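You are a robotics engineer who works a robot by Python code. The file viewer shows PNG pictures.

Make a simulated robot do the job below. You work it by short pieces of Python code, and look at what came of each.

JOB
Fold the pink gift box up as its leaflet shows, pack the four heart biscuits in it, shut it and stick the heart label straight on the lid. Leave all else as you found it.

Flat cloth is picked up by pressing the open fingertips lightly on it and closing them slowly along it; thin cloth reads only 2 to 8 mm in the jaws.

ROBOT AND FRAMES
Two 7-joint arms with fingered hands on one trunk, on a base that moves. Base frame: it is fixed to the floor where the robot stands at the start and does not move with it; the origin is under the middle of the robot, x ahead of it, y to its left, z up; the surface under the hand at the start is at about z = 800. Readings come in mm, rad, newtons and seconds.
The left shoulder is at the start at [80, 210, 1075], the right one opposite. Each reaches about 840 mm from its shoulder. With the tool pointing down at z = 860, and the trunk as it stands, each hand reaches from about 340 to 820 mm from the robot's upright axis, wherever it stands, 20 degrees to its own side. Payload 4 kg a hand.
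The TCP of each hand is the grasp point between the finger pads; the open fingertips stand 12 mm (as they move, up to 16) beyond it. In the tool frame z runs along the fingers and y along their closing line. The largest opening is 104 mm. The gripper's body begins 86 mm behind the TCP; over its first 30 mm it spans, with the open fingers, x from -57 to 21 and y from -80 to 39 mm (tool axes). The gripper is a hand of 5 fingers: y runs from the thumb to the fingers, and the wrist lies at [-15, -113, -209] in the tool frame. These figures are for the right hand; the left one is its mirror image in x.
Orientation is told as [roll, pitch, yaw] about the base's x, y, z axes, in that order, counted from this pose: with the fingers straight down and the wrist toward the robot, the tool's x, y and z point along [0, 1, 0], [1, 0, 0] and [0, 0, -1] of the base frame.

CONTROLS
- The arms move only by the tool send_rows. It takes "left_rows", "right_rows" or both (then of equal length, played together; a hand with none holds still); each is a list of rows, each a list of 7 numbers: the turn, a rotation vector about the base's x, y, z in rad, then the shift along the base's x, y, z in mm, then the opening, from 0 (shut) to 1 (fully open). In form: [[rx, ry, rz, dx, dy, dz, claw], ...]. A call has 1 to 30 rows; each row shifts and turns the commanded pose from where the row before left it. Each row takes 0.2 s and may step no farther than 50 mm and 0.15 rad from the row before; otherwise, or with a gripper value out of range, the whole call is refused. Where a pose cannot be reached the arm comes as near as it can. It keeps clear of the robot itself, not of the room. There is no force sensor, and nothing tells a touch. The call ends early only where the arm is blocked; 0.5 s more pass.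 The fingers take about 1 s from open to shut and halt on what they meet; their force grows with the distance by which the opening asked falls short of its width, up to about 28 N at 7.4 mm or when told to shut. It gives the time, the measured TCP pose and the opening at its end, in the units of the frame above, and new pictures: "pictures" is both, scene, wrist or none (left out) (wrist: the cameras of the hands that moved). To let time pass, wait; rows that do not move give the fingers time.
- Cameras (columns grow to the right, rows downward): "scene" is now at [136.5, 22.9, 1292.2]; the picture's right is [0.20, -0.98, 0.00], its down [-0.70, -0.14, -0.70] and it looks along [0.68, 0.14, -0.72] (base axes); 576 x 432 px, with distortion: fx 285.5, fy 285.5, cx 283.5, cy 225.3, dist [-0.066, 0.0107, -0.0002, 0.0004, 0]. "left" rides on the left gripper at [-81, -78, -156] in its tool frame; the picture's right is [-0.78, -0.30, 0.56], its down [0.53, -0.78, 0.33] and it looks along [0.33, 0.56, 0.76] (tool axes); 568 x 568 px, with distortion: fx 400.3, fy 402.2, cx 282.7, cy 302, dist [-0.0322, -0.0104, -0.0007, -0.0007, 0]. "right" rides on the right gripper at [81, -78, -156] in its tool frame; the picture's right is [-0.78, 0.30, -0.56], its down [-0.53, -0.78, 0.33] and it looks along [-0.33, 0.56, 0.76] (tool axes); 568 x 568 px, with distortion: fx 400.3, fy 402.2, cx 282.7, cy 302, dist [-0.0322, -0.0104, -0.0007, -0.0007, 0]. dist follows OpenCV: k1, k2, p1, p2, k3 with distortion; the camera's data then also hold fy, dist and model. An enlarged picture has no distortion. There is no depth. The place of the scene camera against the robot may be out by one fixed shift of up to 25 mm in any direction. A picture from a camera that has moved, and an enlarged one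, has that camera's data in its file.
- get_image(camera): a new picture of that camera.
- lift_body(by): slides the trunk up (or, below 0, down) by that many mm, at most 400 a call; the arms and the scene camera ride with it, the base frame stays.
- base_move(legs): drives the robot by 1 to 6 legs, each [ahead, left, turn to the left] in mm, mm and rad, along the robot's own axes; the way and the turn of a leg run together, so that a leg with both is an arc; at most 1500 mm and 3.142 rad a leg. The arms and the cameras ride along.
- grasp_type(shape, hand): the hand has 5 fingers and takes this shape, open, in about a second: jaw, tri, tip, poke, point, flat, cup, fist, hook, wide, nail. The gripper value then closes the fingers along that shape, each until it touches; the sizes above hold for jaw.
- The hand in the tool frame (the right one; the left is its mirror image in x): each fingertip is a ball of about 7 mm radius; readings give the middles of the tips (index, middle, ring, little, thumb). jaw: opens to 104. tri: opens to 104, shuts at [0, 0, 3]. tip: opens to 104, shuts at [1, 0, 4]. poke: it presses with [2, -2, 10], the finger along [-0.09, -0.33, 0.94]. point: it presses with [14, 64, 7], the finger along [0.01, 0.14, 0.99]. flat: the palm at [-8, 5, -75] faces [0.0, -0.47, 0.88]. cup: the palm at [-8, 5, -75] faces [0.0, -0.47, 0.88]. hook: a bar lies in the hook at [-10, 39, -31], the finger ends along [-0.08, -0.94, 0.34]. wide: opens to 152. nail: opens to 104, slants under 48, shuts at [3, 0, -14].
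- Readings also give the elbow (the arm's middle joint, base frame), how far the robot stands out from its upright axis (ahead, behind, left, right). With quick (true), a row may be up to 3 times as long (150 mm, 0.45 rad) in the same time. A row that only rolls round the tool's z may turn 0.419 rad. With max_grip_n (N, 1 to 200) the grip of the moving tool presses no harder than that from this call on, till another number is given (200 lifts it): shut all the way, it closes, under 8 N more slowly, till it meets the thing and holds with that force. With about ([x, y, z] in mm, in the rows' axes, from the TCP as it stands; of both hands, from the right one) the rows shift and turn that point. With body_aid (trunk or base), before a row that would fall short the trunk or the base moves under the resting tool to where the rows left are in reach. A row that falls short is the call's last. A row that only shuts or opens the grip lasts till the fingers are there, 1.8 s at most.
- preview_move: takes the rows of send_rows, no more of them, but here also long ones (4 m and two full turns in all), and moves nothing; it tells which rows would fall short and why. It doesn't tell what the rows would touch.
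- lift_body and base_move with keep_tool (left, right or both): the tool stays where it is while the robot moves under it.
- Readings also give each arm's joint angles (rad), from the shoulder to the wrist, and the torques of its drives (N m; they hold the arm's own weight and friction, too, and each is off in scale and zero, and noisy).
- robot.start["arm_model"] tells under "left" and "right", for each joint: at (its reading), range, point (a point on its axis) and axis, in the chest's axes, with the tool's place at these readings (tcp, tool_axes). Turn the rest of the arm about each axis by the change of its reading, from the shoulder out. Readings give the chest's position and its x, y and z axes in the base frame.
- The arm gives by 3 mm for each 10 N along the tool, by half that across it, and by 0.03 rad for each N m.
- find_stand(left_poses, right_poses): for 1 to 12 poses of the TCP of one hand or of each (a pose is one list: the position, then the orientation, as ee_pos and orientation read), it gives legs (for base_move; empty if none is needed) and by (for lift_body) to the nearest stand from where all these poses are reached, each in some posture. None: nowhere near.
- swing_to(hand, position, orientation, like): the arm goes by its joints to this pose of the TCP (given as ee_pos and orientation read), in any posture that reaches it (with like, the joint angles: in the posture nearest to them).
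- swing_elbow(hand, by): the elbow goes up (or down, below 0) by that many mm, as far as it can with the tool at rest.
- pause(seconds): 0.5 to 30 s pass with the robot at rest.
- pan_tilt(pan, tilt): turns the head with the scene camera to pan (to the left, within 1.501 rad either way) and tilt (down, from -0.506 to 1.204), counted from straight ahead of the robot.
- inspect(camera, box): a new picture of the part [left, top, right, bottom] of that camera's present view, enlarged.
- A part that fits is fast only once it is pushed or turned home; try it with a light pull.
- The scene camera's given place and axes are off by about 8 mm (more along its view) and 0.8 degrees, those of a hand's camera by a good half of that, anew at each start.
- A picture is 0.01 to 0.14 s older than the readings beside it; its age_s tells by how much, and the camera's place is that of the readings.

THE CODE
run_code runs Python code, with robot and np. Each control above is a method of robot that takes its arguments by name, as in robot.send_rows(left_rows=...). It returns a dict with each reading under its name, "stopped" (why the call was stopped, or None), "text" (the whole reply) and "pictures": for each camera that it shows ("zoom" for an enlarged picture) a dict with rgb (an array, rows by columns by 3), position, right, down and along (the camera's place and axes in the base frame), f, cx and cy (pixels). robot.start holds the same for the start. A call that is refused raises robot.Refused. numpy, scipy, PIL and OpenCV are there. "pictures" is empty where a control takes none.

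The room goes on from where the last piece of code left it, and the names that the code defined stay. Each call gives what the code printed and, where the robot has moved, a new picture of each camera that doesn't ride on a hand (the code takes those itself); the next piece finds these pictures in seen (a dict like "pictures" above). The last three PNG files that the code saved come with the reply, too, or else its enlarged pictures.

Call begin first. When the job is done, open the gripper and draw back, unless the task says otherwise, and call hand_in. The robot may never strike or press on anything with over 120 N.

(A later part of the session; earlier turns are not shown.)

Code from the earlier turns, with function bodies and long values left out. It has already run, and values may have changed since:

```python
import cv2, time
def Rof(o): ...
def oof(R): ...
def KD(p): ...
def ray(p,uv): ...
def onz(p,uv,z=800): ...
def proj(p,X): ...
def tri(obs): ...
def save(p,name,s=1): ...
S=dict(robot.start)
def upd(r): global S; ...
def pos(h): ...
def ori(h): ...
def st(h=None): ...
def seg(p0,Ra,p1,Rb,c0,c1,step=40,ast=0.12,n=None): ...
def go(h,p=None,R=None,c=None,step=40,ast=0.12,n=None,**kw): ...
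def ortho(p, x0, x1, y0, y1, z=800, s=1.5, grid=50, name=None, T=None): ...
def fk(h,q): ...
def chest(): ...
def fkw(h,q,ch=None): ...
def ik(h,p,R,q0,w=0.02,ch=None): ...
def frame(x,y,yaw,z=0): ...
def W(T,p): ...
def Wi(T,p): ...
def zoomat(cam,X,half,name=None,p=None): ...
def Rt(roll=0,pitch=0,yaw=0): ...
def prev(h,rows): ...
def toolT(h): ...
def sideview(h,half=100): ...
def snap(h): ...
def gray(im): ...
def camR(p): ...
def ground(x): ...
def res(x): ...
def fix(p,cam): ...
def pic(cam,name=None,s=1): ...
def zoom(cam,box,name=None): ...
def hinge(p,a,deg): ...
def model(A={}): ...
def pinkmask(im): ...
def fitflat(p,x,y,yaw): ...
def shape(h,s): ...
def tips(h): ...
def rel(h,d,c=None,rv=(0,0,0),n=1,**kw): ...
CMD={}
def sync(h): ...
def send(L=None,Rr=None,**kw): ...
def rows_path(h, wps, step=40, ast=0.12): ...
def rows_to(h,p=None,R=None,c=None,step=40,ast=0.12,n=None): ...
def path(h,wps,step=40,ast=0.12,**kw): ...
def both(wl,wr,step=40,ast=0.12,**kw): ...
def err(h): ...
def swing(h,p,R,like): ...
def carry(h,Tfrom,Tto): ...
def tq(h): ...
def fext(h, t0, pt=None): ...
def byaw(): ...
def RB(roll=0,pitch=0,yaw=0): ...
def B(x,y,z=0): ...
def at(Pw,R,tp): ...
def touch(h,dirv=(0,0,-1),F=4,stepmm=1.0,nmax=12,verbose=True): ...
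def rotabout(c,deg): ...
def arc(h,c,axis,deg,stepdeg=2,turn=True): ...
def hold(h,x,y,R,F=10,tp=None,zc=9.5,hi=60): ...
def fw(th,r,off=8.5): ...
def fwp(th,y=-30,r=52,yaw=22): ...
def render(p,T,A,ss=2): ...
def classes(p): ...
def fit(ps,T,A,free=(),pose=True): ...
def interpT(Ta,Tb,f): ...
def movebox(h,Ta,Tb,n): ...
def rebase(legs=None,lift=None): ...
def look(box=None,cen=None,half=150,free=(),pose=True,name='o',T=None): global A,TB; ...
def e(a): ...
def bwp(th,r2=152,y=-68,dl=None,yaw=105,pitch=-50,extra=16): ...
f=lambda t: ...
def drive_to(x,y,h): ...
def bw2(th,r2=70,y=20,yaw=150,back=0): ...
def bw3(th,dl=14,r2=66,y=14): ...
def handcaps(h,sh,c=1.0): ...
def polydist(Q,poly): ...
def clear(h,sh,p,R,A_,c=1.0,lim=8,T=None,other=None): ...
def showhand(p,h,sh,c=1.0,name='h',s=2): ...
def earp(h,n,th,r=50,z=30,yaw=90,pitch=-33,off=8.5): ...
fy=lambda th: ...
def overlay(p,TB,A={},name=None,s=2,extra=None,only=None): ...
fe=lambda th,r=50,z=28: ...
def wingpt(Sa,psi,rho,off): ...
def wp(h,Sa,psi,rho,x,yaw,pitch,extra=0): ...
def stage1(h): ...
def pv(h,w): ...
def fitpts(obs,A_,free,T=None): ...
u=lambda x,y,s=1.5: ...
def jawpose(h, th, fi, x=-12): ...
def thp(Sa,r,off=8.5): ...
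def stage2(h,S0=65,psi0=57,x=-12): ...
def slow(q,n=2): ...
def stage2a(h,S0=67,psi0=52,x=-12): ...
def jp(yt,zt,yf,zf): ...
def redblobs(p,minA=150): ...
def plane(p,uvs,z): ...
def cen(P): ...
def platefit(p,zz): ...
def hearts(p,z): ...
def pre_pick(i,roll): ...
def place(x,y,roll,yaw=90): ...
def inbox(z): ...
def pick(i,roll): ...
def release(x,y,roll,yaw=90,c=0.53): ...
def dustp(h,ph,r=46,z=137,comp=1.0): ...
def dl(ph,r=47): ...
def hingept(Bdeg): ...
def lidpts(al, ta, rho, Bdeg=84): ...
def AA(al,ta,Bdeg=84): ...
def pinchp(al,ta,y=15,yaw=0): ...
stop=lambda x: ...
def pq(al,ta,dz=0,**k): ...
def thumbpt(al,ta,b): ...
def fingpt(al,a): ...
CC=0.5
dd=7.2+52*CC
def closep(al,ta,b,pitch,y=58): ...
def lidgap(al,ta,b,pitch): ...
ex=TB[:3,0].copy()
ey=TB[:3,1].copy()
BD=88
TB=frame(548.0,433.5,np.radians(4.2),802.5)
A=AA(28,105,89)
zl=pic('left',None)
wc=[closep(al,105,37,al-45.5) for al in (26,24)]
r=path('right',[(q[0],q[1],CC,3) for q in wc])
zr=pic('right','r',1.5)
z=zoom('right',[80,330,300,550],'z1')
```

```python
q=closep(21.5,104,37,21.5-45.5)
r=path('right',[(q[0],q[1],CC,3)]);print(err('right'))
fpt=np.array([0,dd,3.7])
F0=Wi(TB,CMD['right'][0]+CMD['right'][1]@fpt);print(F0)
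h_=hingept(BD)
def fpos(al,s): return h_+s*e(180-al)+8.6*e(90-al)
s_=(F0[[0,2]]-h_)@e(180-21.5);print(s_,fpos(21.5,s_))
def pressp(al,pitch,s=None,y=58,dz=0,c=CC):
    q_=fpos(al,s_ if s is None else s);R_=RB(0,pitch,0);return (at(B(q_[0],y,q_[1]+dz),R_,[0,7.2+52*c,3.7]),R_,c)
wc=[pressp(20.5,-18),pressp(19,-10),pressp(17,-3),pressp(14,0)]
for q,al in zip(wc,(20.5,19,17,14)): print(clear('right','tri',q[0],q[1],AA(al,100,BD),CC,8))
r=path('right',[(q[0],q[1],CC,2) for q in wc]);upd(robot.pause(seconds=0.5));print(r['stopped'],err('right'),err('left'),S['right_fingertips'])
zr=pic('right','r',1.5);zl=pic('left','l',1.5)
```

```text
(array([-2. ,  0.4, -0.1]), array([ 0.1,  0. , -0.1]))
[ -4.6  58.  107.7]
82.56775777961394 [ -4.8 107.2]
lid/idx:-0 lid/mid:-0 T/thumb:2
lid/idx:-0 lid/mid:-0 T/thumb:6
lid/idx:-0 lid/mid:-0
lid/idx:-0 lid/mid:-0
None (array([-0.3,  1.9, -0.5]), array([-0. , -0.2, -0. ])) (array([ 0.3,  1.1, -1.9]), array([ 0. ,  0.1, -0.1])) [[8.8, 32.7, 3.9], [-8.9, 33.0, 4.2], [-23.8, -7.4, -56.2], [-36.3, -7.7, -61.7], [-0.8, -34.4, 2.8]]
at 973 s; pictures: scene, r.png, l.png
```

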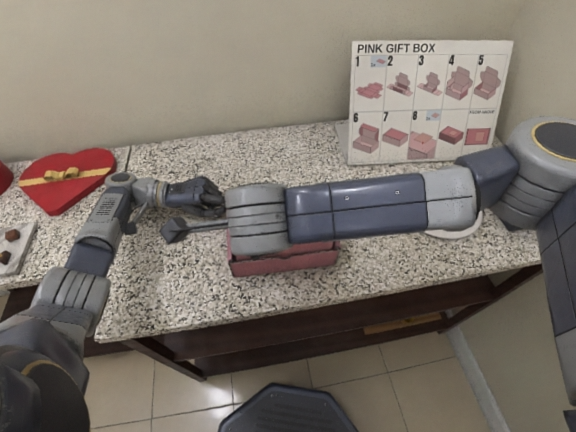

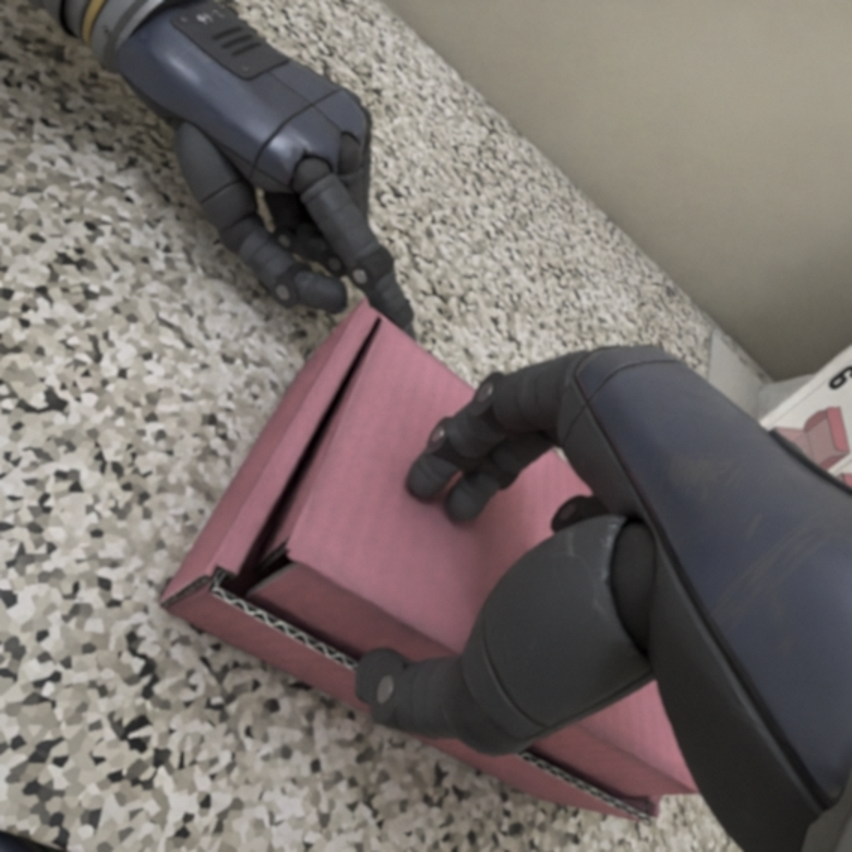

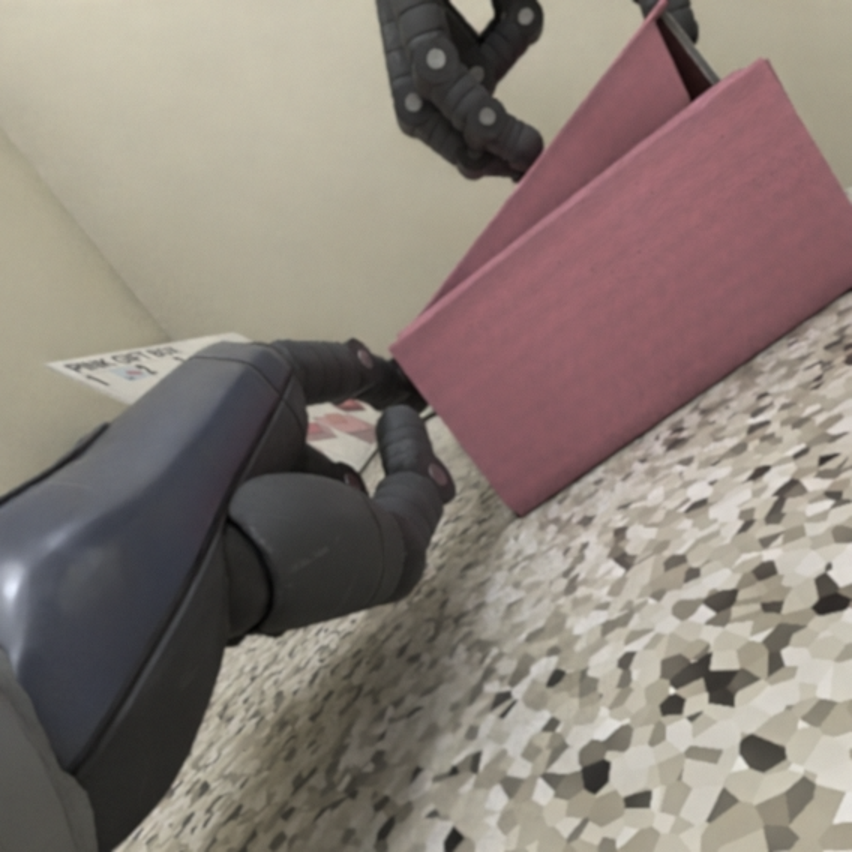

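```python
wc=[pressp(10,4),pressp(6,8),pressp(3,10)]
r=path('right',[(q[0],q[1],CC,2) for q in wc]);upd(robot.pause(seconds=0.5));print(r['stopped'],err('right'),err('left'),S['right_fingertips'][:2])
t0_=tq('right')
zr=pic('right','r0',1.2)
for al in (1.5,0,-1.0):
    q=pressp(al,10);r=go('right',q[0],q[1],CC,n=2);upd(robot.pause(seconds=0.5));print(al,err('right'),S['right_fingertips'][:2],fext('right',t0_))
zr=pic('right','r',1.5);zl=pic('left','l',1.5)
```

```text
None (array([-1.9,  0.4, -1.1]), array([ 0.1, -0.3,  0.2])) (array([ 0.2,  1.2, -1.8]), array([0., 0., 0.])) [[9.0, 32.6, 6.0], [-8.9, 33.9, 4.8]]
1.5 (array([-1.5, -1.2, -0.2]), array([ 0.1, -0.3,  0.2])) [[9.0, 33.3, 4.0], [-8.8, 33.3, 4.9]] [ 0.1 -0.1  0. ]
0 (array([-0.5,  1.5, -1.5]), array([-0. , -0.1,  0. ])) [[9.0, 33.3, 4.0], [-8.8, 33.3, 4.9]] [ 0.2 -0.5 -0.9]
-1.0 (array([-1.5,  0.6, -0.3]), array([ 0. , -0.3,  0. ])) [[9.0, 33.3, 4.0], [-8.8, 33.3, 4.9]] [ 0.5 -0.3 -0.3]
at 980 s; pictures: scene, r0.png, r.png, l.png
```

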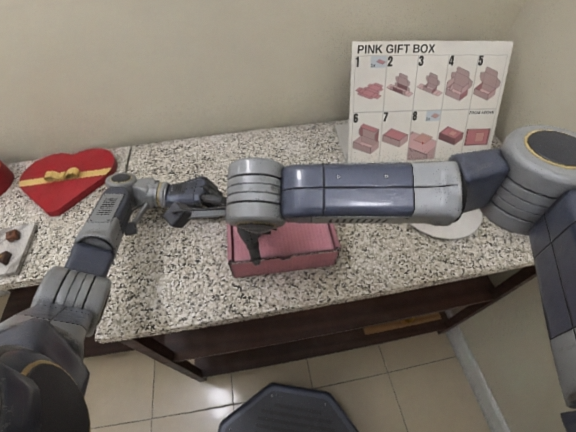

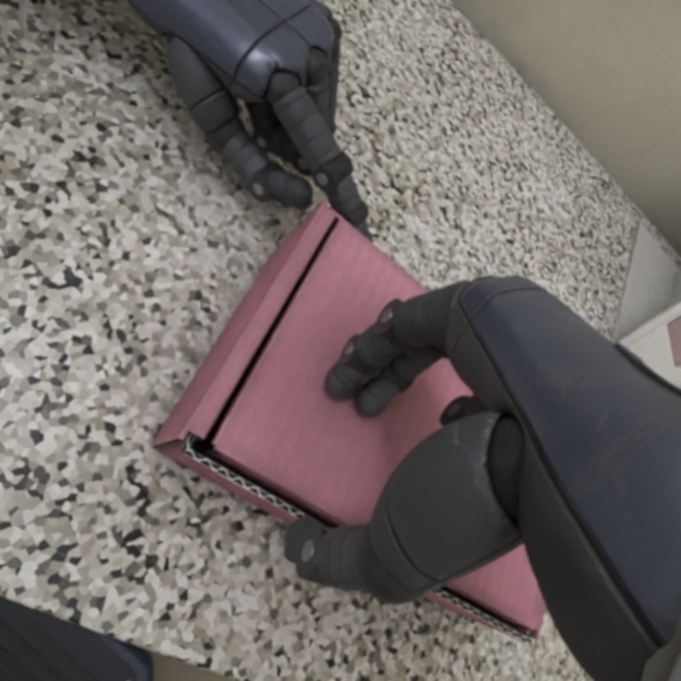

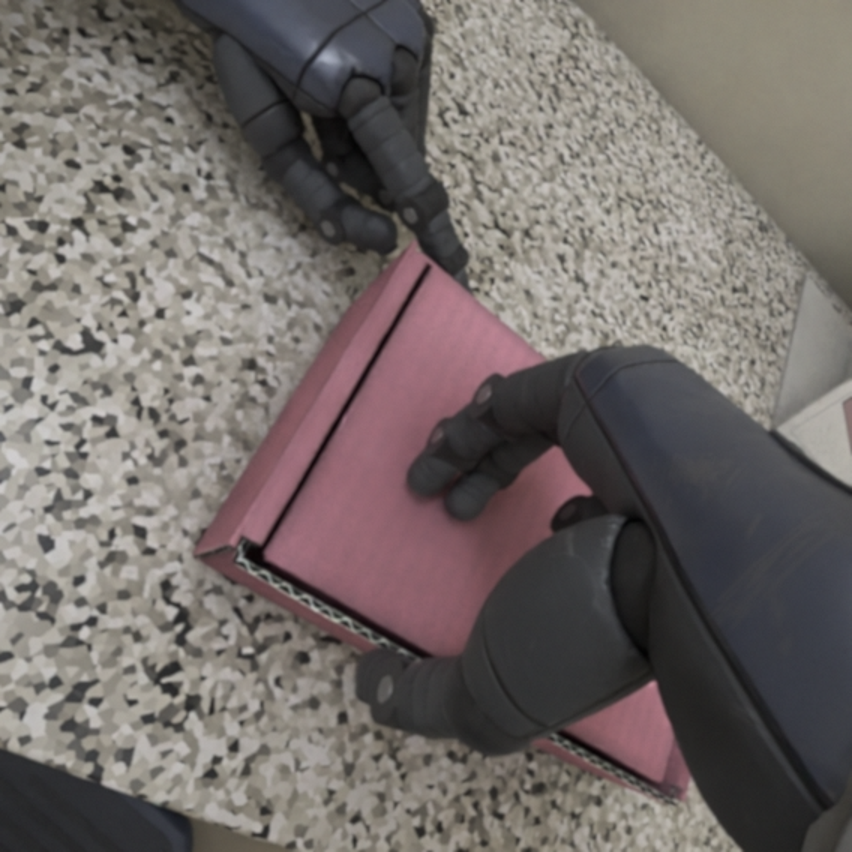

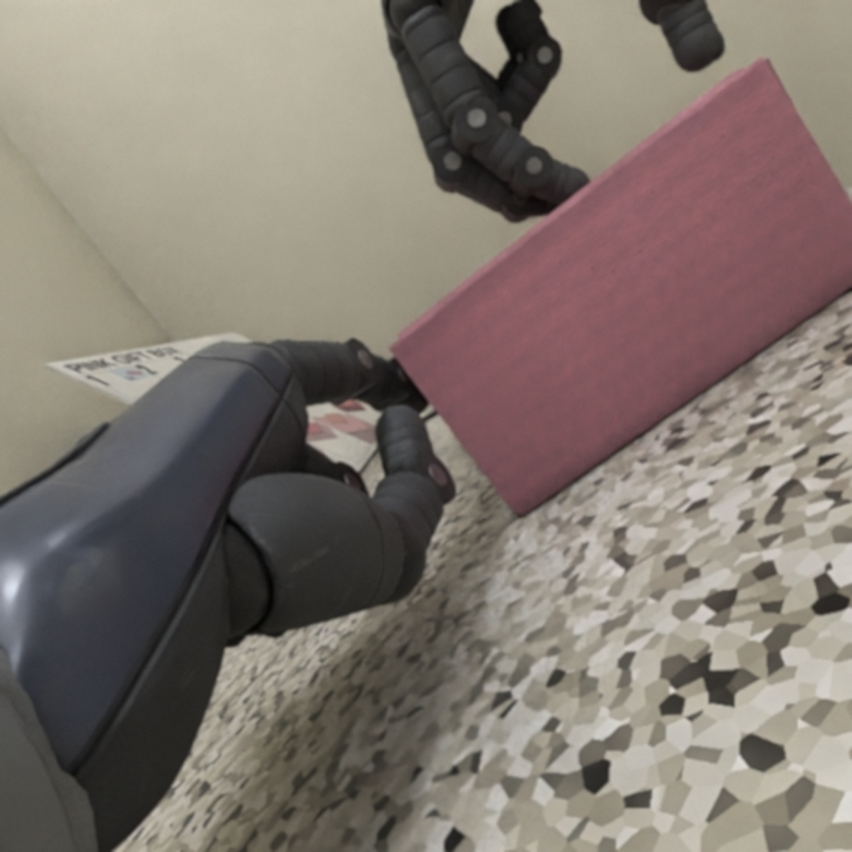

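```python
q=pressp(-1,10,dz=8);r=go('right',q[0],q[1],CC,n=4);upd(robot.pause(seconds=1.0));print(err('right'),fext('right',t0_))
zr=pic('right','r',1.5);zl=zoom('left',[240,0,568,300],'l')
```

```text
(array([-1. ,  1.7, -1.5]), array([-0. , -0.1,  0.1])) [-0.2 -0.4 -1.5]
at 982 s; pictures: scene, r.png, l.png
```

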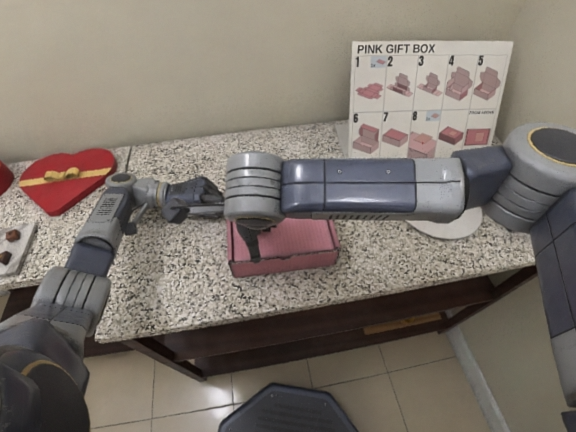

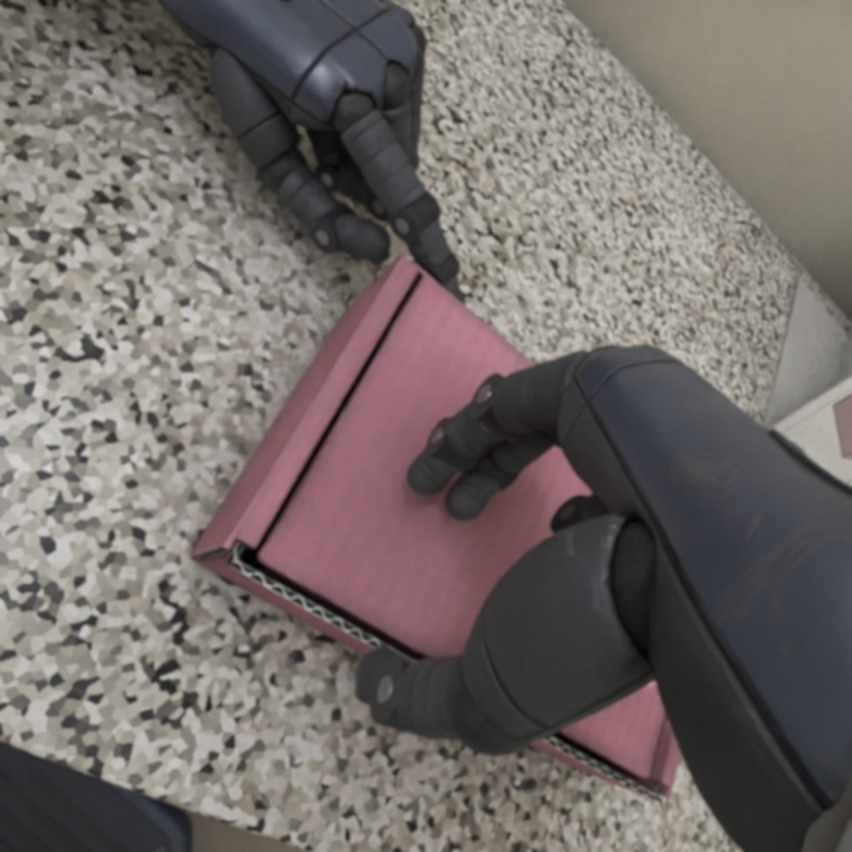

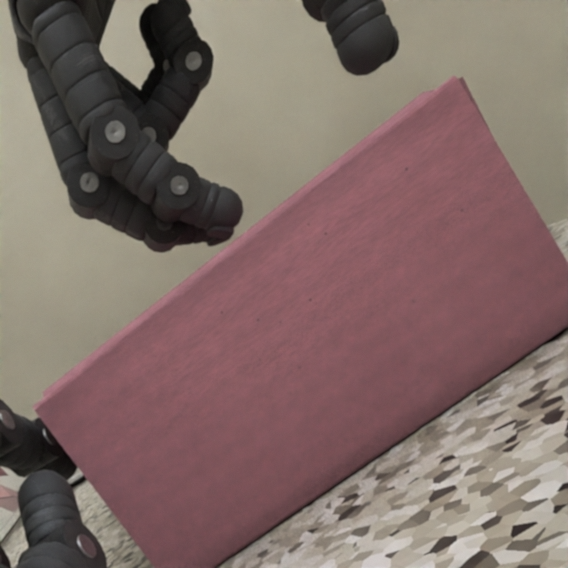

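```python
r=rel('right',[0,0,60]);r=go('right',B(-90,-200,230),RB(0,-10,20));print(r['stopped'])
r=path('left',[(CMD['left'][0]+ex*15,),(CMD['left'][0]+ex*20+ey*60+[0,0,40],)]);print(r['stopped'])
upd(robot.pause(seconds=2))
A=AA(0,88,88);A['DL']=95;A['DR']=95
z=look(cen=B(0,0,50),half=130,free=['B','lid'],pose=True,name='o')
save(z['rgb'],'z1',2)
```

```text
Traceback (most recent call last):
  File "code142", line 1, in <module>
    r=rel('right',[0,0,60]);r=go('right',B(-90,-200,230),RB(0,-10,20));print(r['stopped'])
  File "code23", line 7, in rel
    return send(L=rows,**kw) if h=='left' else send(Rr=rows,**kw)
                                               ~~~~^^^^^^^^^^^^^^
  File "code24", line 7, in send
    r=_send(L=L,Rr=Rr,**kw)
  File "code3", line 27, in send
    r=upd(robot.send_rows(**a))
          ~~~~~~~~~~~~~~~^^^^^
Refused: row 1 steps farther than a row can; nothing moved
at 982 s; pictures: scene
```

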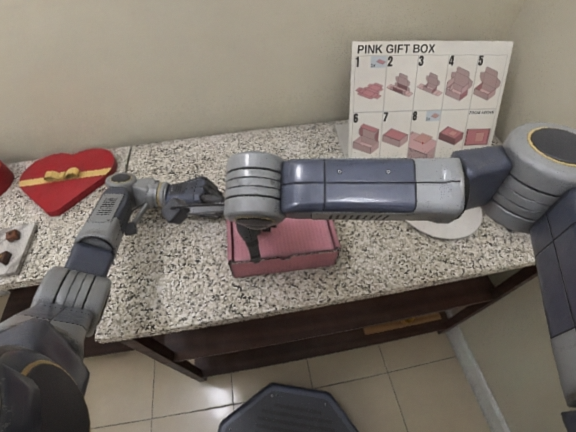

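```python
r=path('right',[(CMD['right'][0]+[0,0,60],),(B(-90,-200,230),RB(0,-10,20))]);print(r['stopped'])
r=path('left',[(CMD['left'][0]+ex*15,),(CMD['left'][0]+ex*20+ey*60+[0,0,40],)]);print(r['stopped'])
upd(robot.pause(seconds=2))
A=AA(0,88,88);A['DL']=95;A['DR']=95
z=look(cen=B(0,0,50),half=130,free=['B','lid'],pose=True,name='o')
save(z['rgb'],'z1',2)
```

```text
None
None
pose [550.3 433.1] 3.33 {'B': 89.7, 'lid': 98.7} 1354
at 987 s; pictures: scene, o.png, z1.png
```

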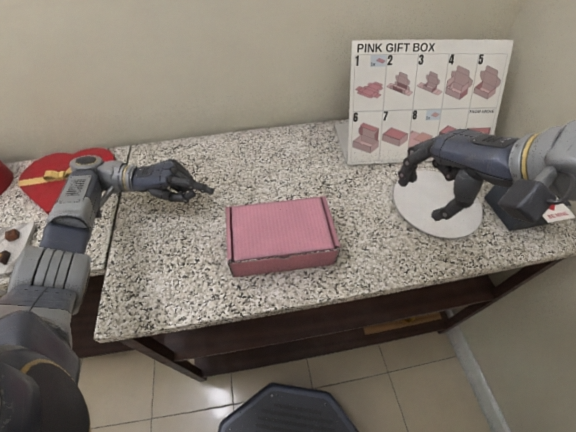

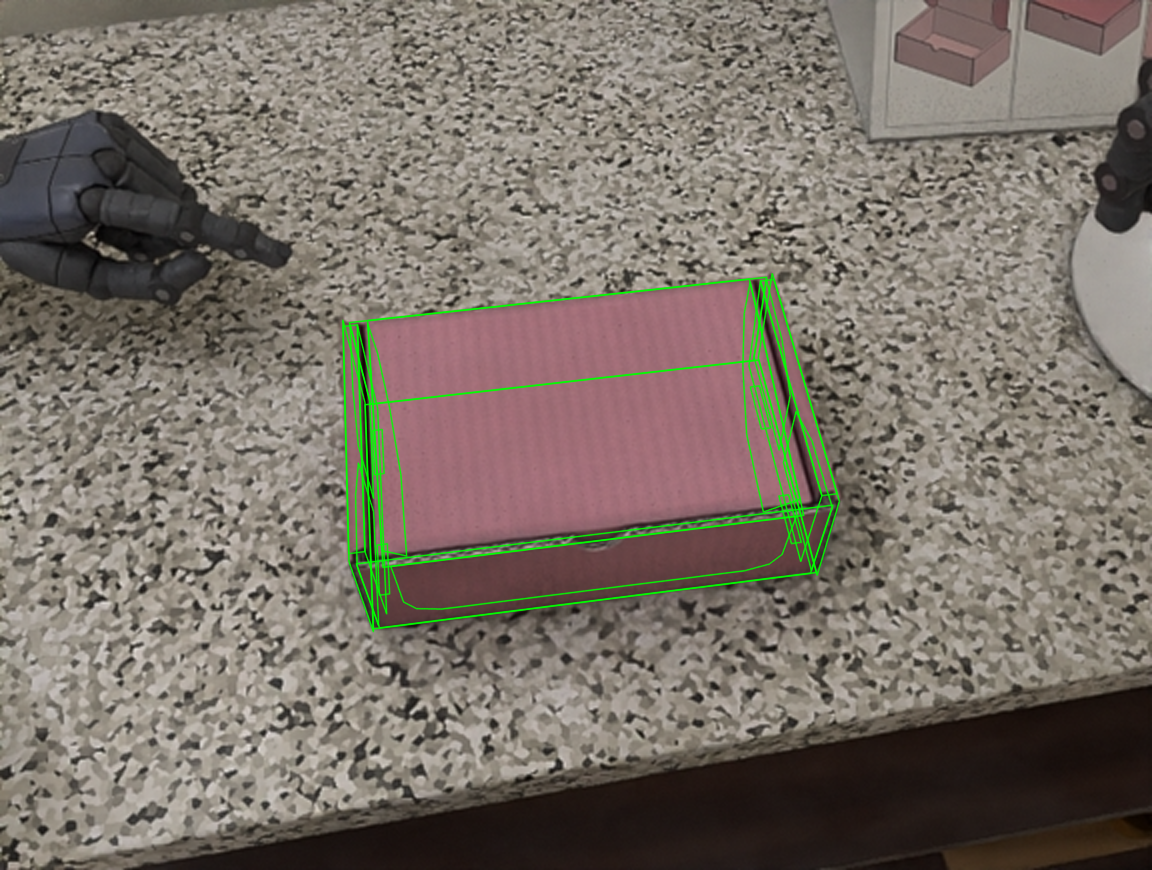

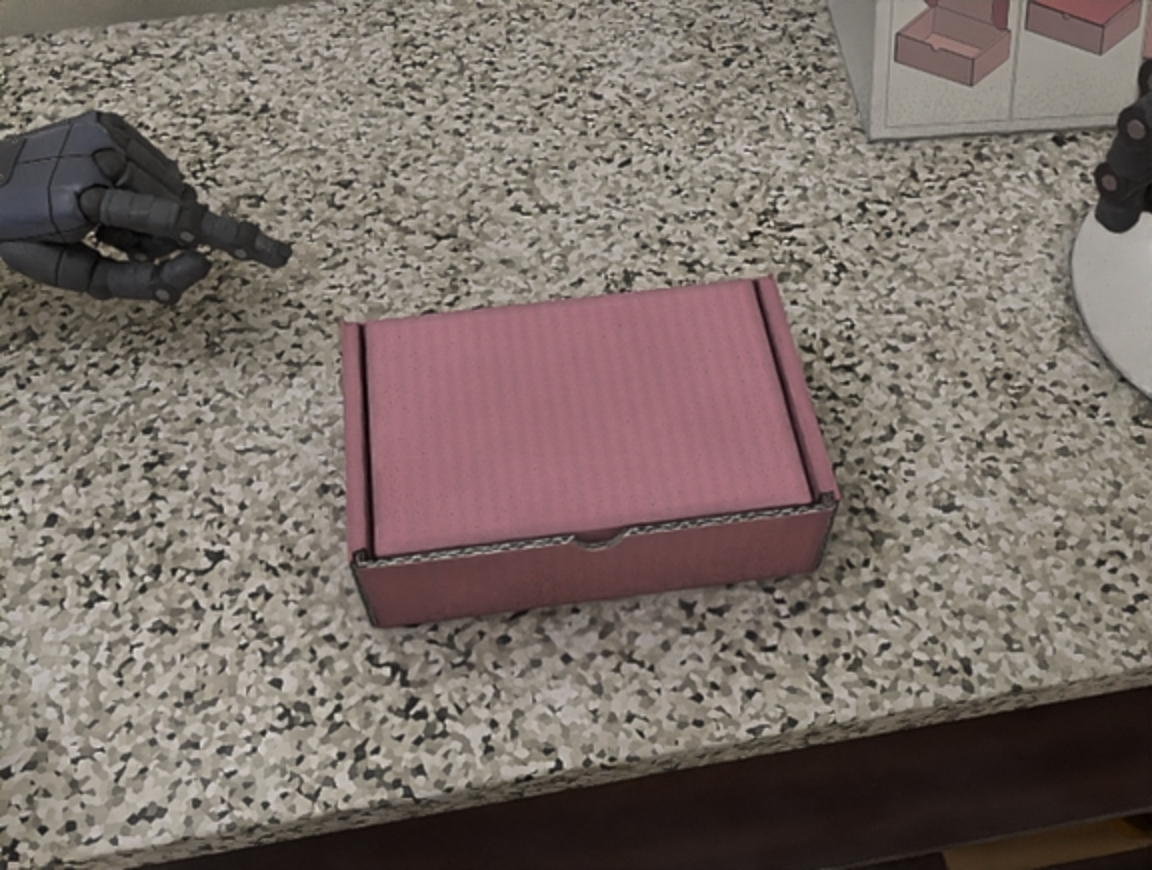

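```python
A=AA(0,88,89.5);A['DL']=95;A['DR']=95
Z_SHUT=z
zr=pic('right','r',1.5)
print(pos('right'),oof(ori('right')))
```

```text
[ 470.4  227.  1034.9] [ 0.  -0.2  0.4]
at 987 s; pictures: r.png
```

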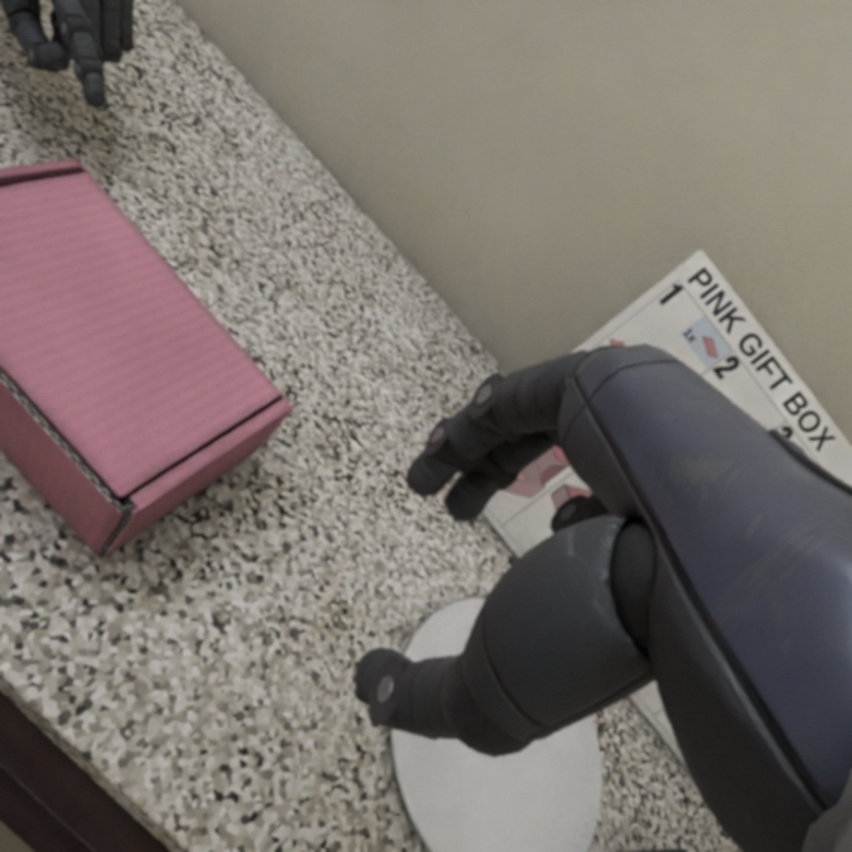

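```python
def campx(h,p_,R_,X):
    s=1 if h=='right' else -1
    c_=p_+R_@np.array([81*s,-78,-156]);M_=np.array([[-0.78,0.30*s,-0.56*s],[-0.53*s,-0.78,0.33],[-0.33*s,0.56,0.76]])
    q_=M_@(R_.T@(np.array(X,float)-c_));return np.array([282.7+400*q_[0]/q_[2],302+400*q_[1]/q_[2],q_[2]])
ps=Z_SHUT
p=pic('scene')
print(plane(p,[(348,163),(490,157),(530,195),(556,192),(574,218),(548,222)],801))
for pp,Rp in ((np.array([600,20,960.]),Rt(0,0,-15)),(np.array([620,40,940.]),Rt(0,0,-25)),(np.array([610,60,950.]),Rt(0,0,-25))):
    print(campx('right',pp,Rp,[830,-40,850]),campx('right',pp,Rp,[820,60,850]),pv('right',[(pp,Rp)]))
```

```text
[[ 800.6  226.   801. ]
 [ 797.9 -201.5  801. ]
 [ 646.5 -236.9  801. ]
 [ 651.4 -319.9  801. ]
 [ 563.9 -311.1  801. ]
 [ 557.8 -231.5  801. ]]
every row is in reach
[306.1 200.6 411.8] [217.5 154.3 364.7] True
every row is in reach
[302.8 187.7 384.5] [204.7 151.7 330.3] True
every row is in reach
[312.8 192.7 406.3] [222.4 159.7 352.1] True
at 987 s; pictures: scene
```

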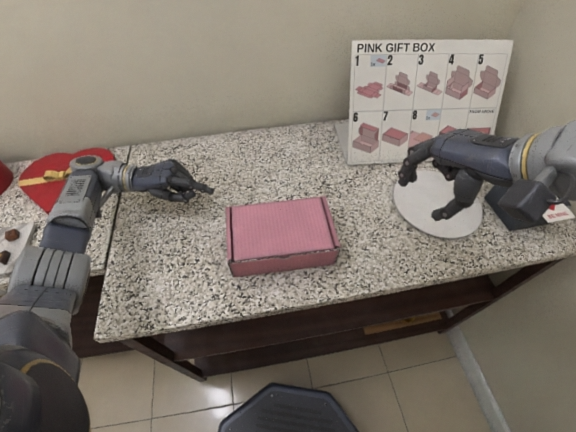

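```python
pp,Rp=np.array([620,10,960.]),Rt(0,0,-35)
print(campx('right',pp,Rp,[830,-150,860]),campx('right',pp,Rp,[820,20,850]),pv('right',[(pp,Rp)]))
r=go('right',pp,Rp);upd(robot.pause(seconds=0.5));print(r['stopped'],err('right'))
zr=pic('right','r',1.5)
zL=zoomat('right',[825,-70,860],110,'z1',p=zr)
```

```text
every row is in reach
[328.6 189.  422.9] [166.5 158.4 331.2] True
None (array([-1.3, -3.8, -2.9]), array([-0.3, -0.1,  0.1]))
at 990 s; pictures: scene, r.png, z1.png
```

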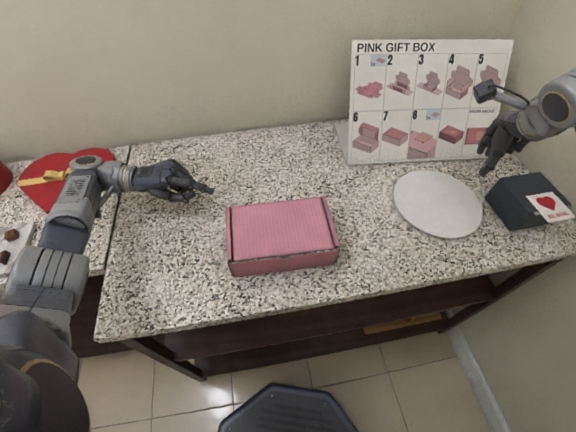

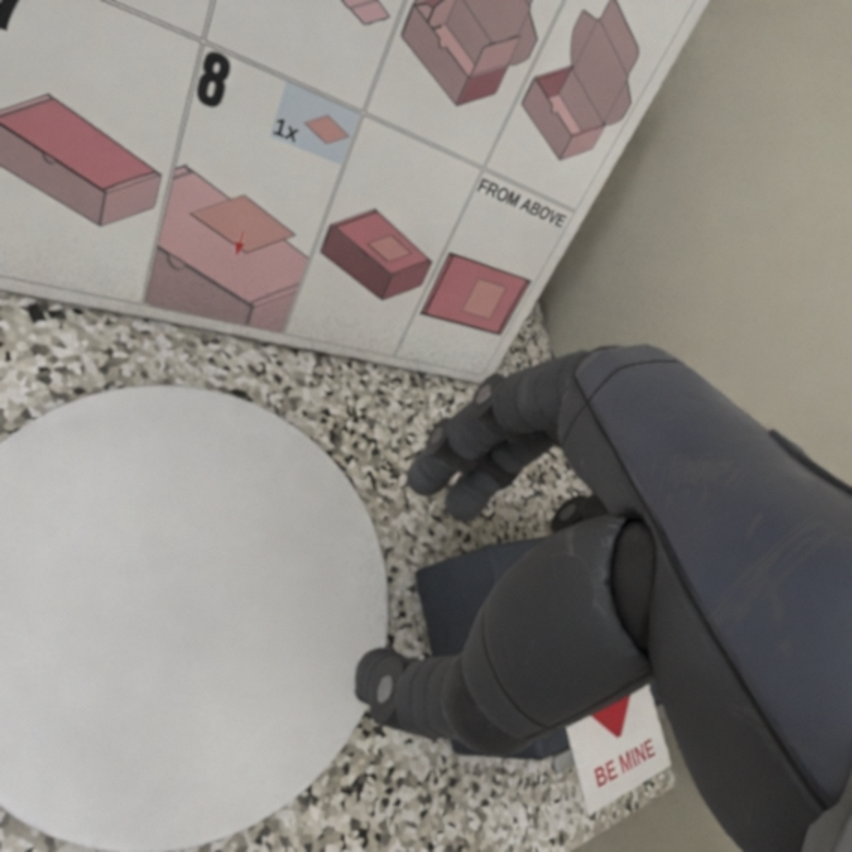

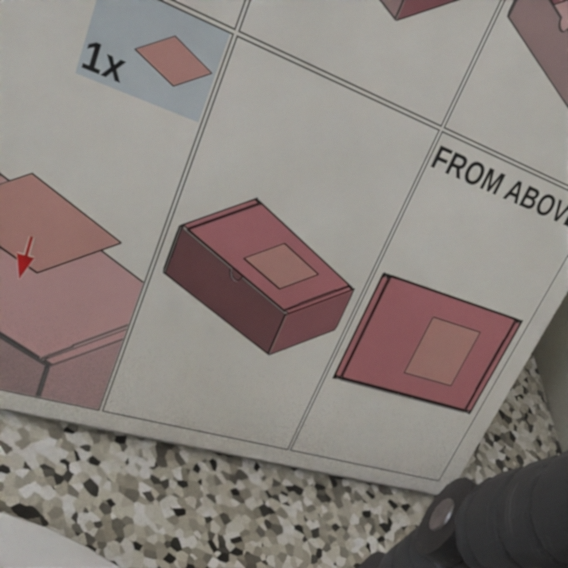

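```python
zA=zoom('right',[268,148,364,244]);save(zA['rgb'],'z1',2)
zB=zoom('right',[205,120,301,216]);save(zB['rgb'],'z2',2)
zC=zoom('scene',[476,160,576,235]);save(zC['rgb'],'z3',2)
```

```text
at 990 s; pictures: z1.png, z2.png, z3.png
```

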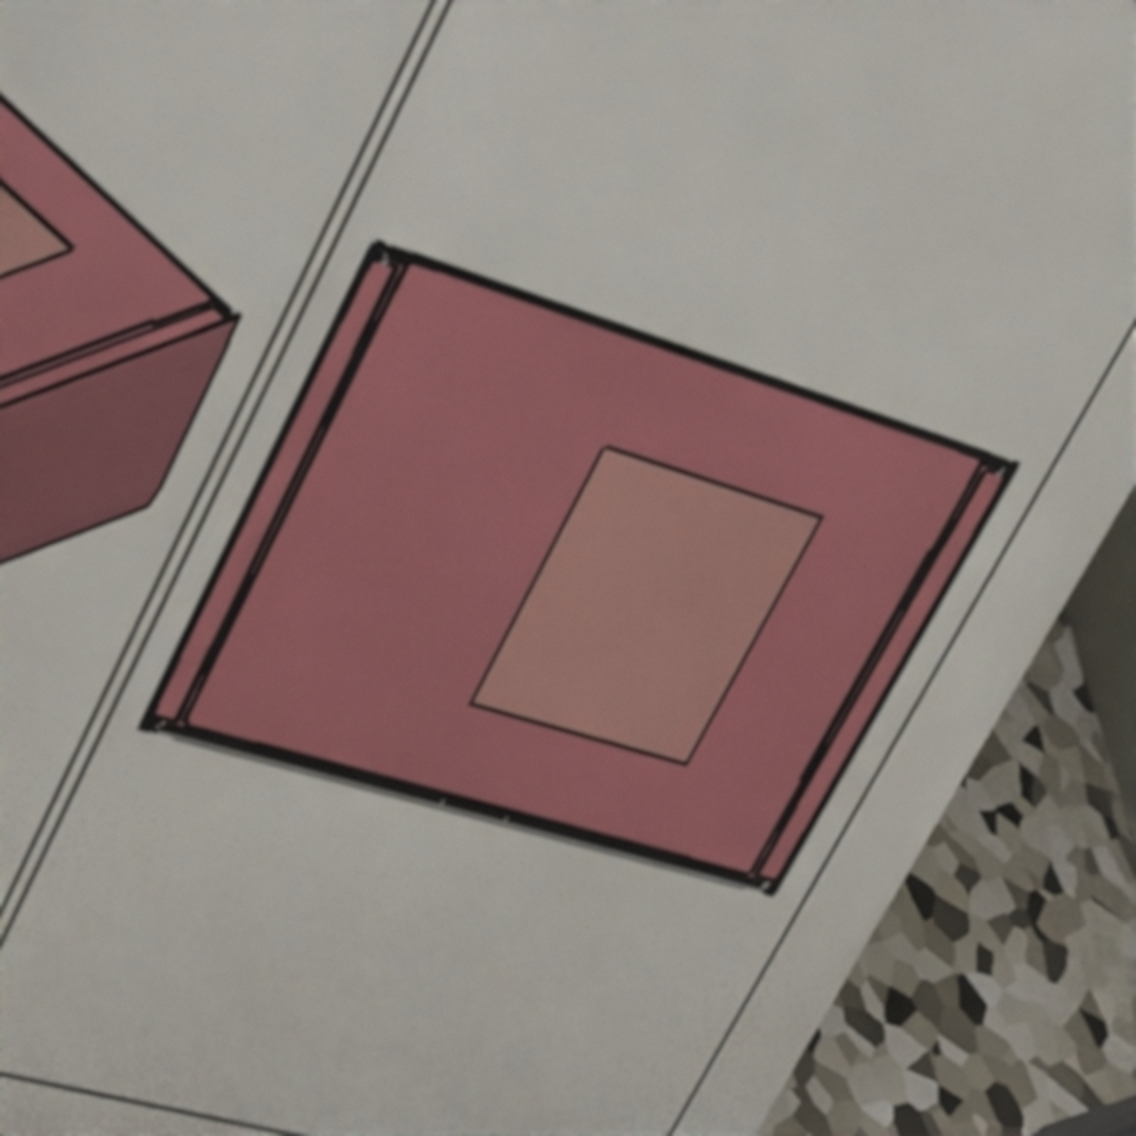

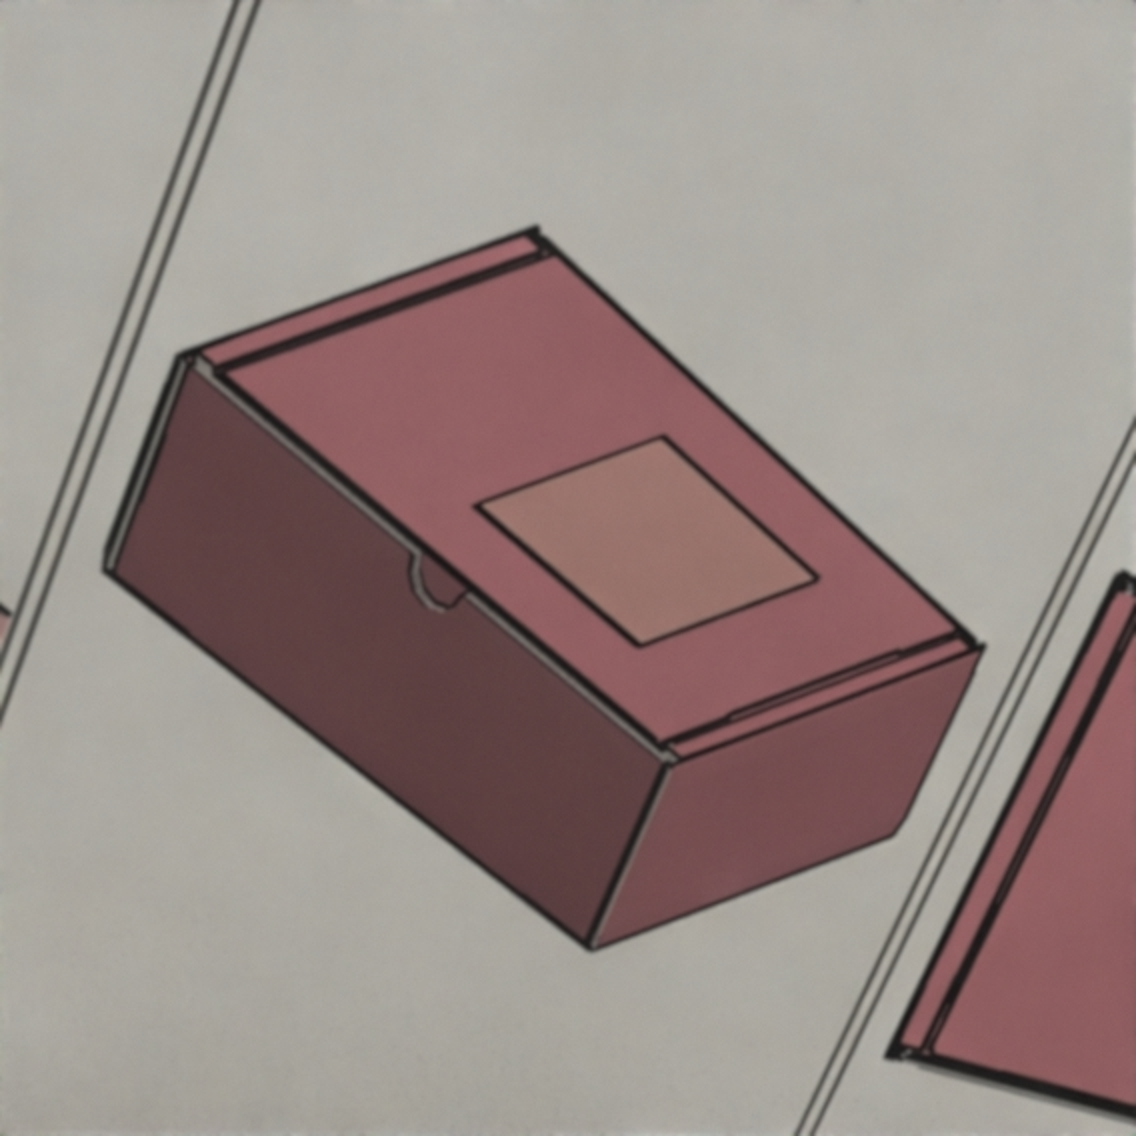

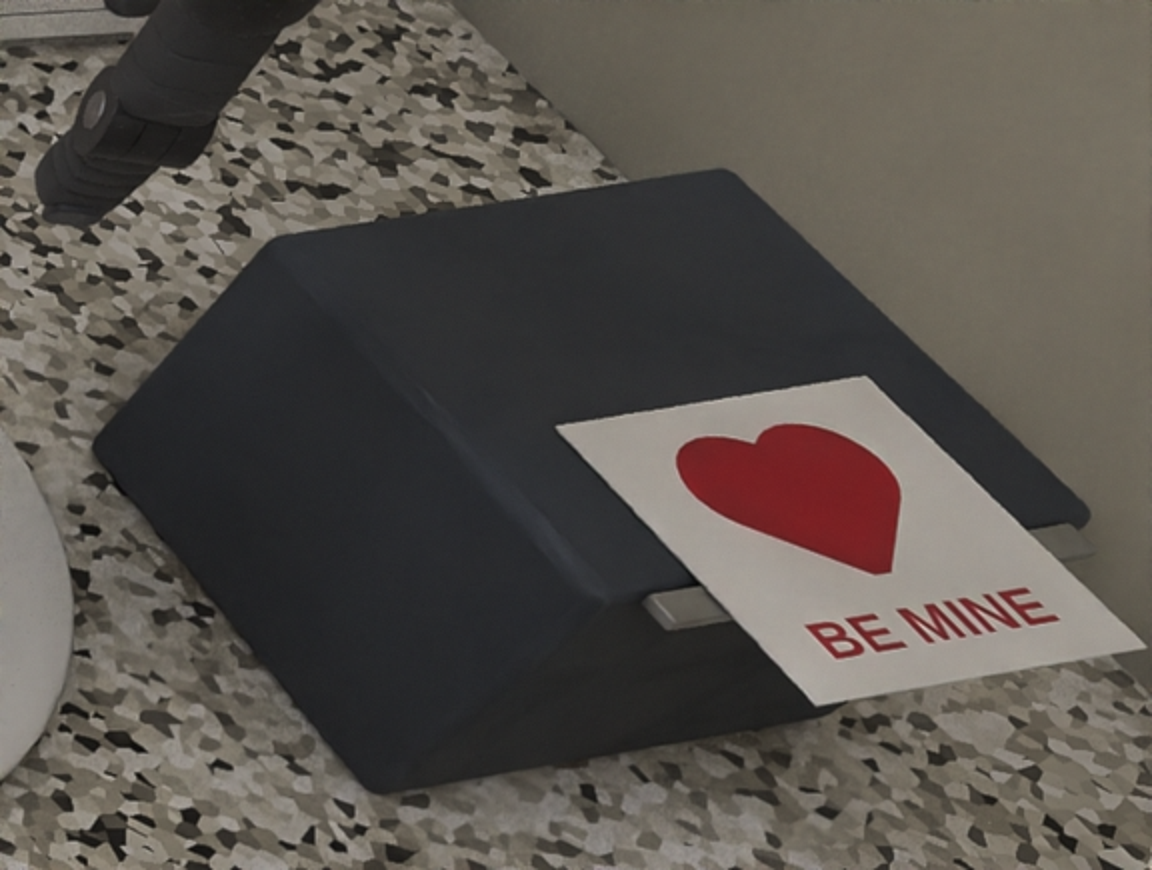

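```python
bc=np.array([(68,109.8),(68,-109.8),(-68,-109.8),(-68,109.8)],'f')
for src,lab in (([(375,243),(1017,465),(773,893),(141,728)],[(606,446),(823,517),(687,765),(471,704)]),([(538,228),(983,647),(672,764),(180,355)],[(664,435),(820,578),(640,646),(474,506)])):
    Hm=cv2.getPerspectiveTransform(np.array(src,'f'),bc)
    L_=cv2.perspectiveTransform(np.array([lab],'f'),Hm)[0];print(L_,L_.mean(0))
LABC=np.array([(556,426),(866,376),(1147,648),(815,706)])/2-0.25
for zz_ in (890,900,910): print(zz_,plane(zC,LABC,zz_))
```

```text
[[ 38.4  17.8]
 [ 38.3 -58.3]
 [-38.3 -58.4]
 [-38.   18. ]] [  0.1 -20.2]
[[ 40.4  20.8]
 [ 40.5 -56.3]
 [-36.1 -56.8]
 [-36.8  20.1]] [  2. -18.]
890 [[ 573.6 -111.9  890. ]
 [ 581.6 -185.3  890. ]
 [ 508.2 -193.   890. ]
 [ 500.1 -119.1  890. ]]
900 [[ 565.7  -99.6  900. ]
 [ 573.5 -171.4  900. ]
 [ 501.7 -178.9  900. ]
 [ 493.8 -106.6  900. ]]
910 [[ 557.8  -87.3  910. ]
 [ 565.4 -157.5  910. ]
 [ 495.3 -164.9  910. ]
 [ 487.5  -94.2  910. ]]
at 990 s; pictures: none, as the robot has not moved
```

```python
LC=np.array([548,-170,877.])
for pp,Rp in ((np.array([470,-40,980.]),Rt(0,0,-45)),(np.array([450,-60,980.]),Rt(0,10,-45)),(np.array([430,-70,960.]),Rt(0,0,-30))):
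    print(campx('right',pp,Rp,LC),pv('right',[(pp,Rp)]))
```

```text
every row is in reach
[308.4 282.5 363.9] True
every row is in reach
[308.2 237.3 344.4] True
every row is in reach
[316.6 263.6 349.1] True
at 990 s; pictures: scene
```

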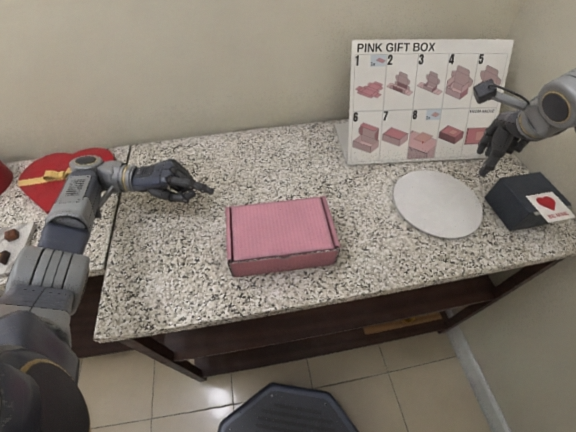

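```python
pp,Rp=np.array([440,-90,950.]),Rt(0,5,-50)
print(campx('right',pp,Rp,LC));wr=[(np.array([480,-20,980.]),Rt(0,0,-40)),(pp,Rp)]
if pv('right',wr):
    r=path('right',wr);upd(robot.pause(seconds=0.5));print(r['stopped'],err('right'),S['right_elbow'])
    zr=pic('right','r',1.5)
    zD=zoomat('right',LC,90,None,p=zr);save(zD['rgb'],'z1',2)
```

```text
[271.6 217.4 306.8]
every row is in reach
None (array([ 0.5,  2.8, -1.6]), array([0.2, 0.1, 0.2])) [62.5, -69.6, 1125.9]
at 993 s; pictures: scene, r.png, z1.png
```

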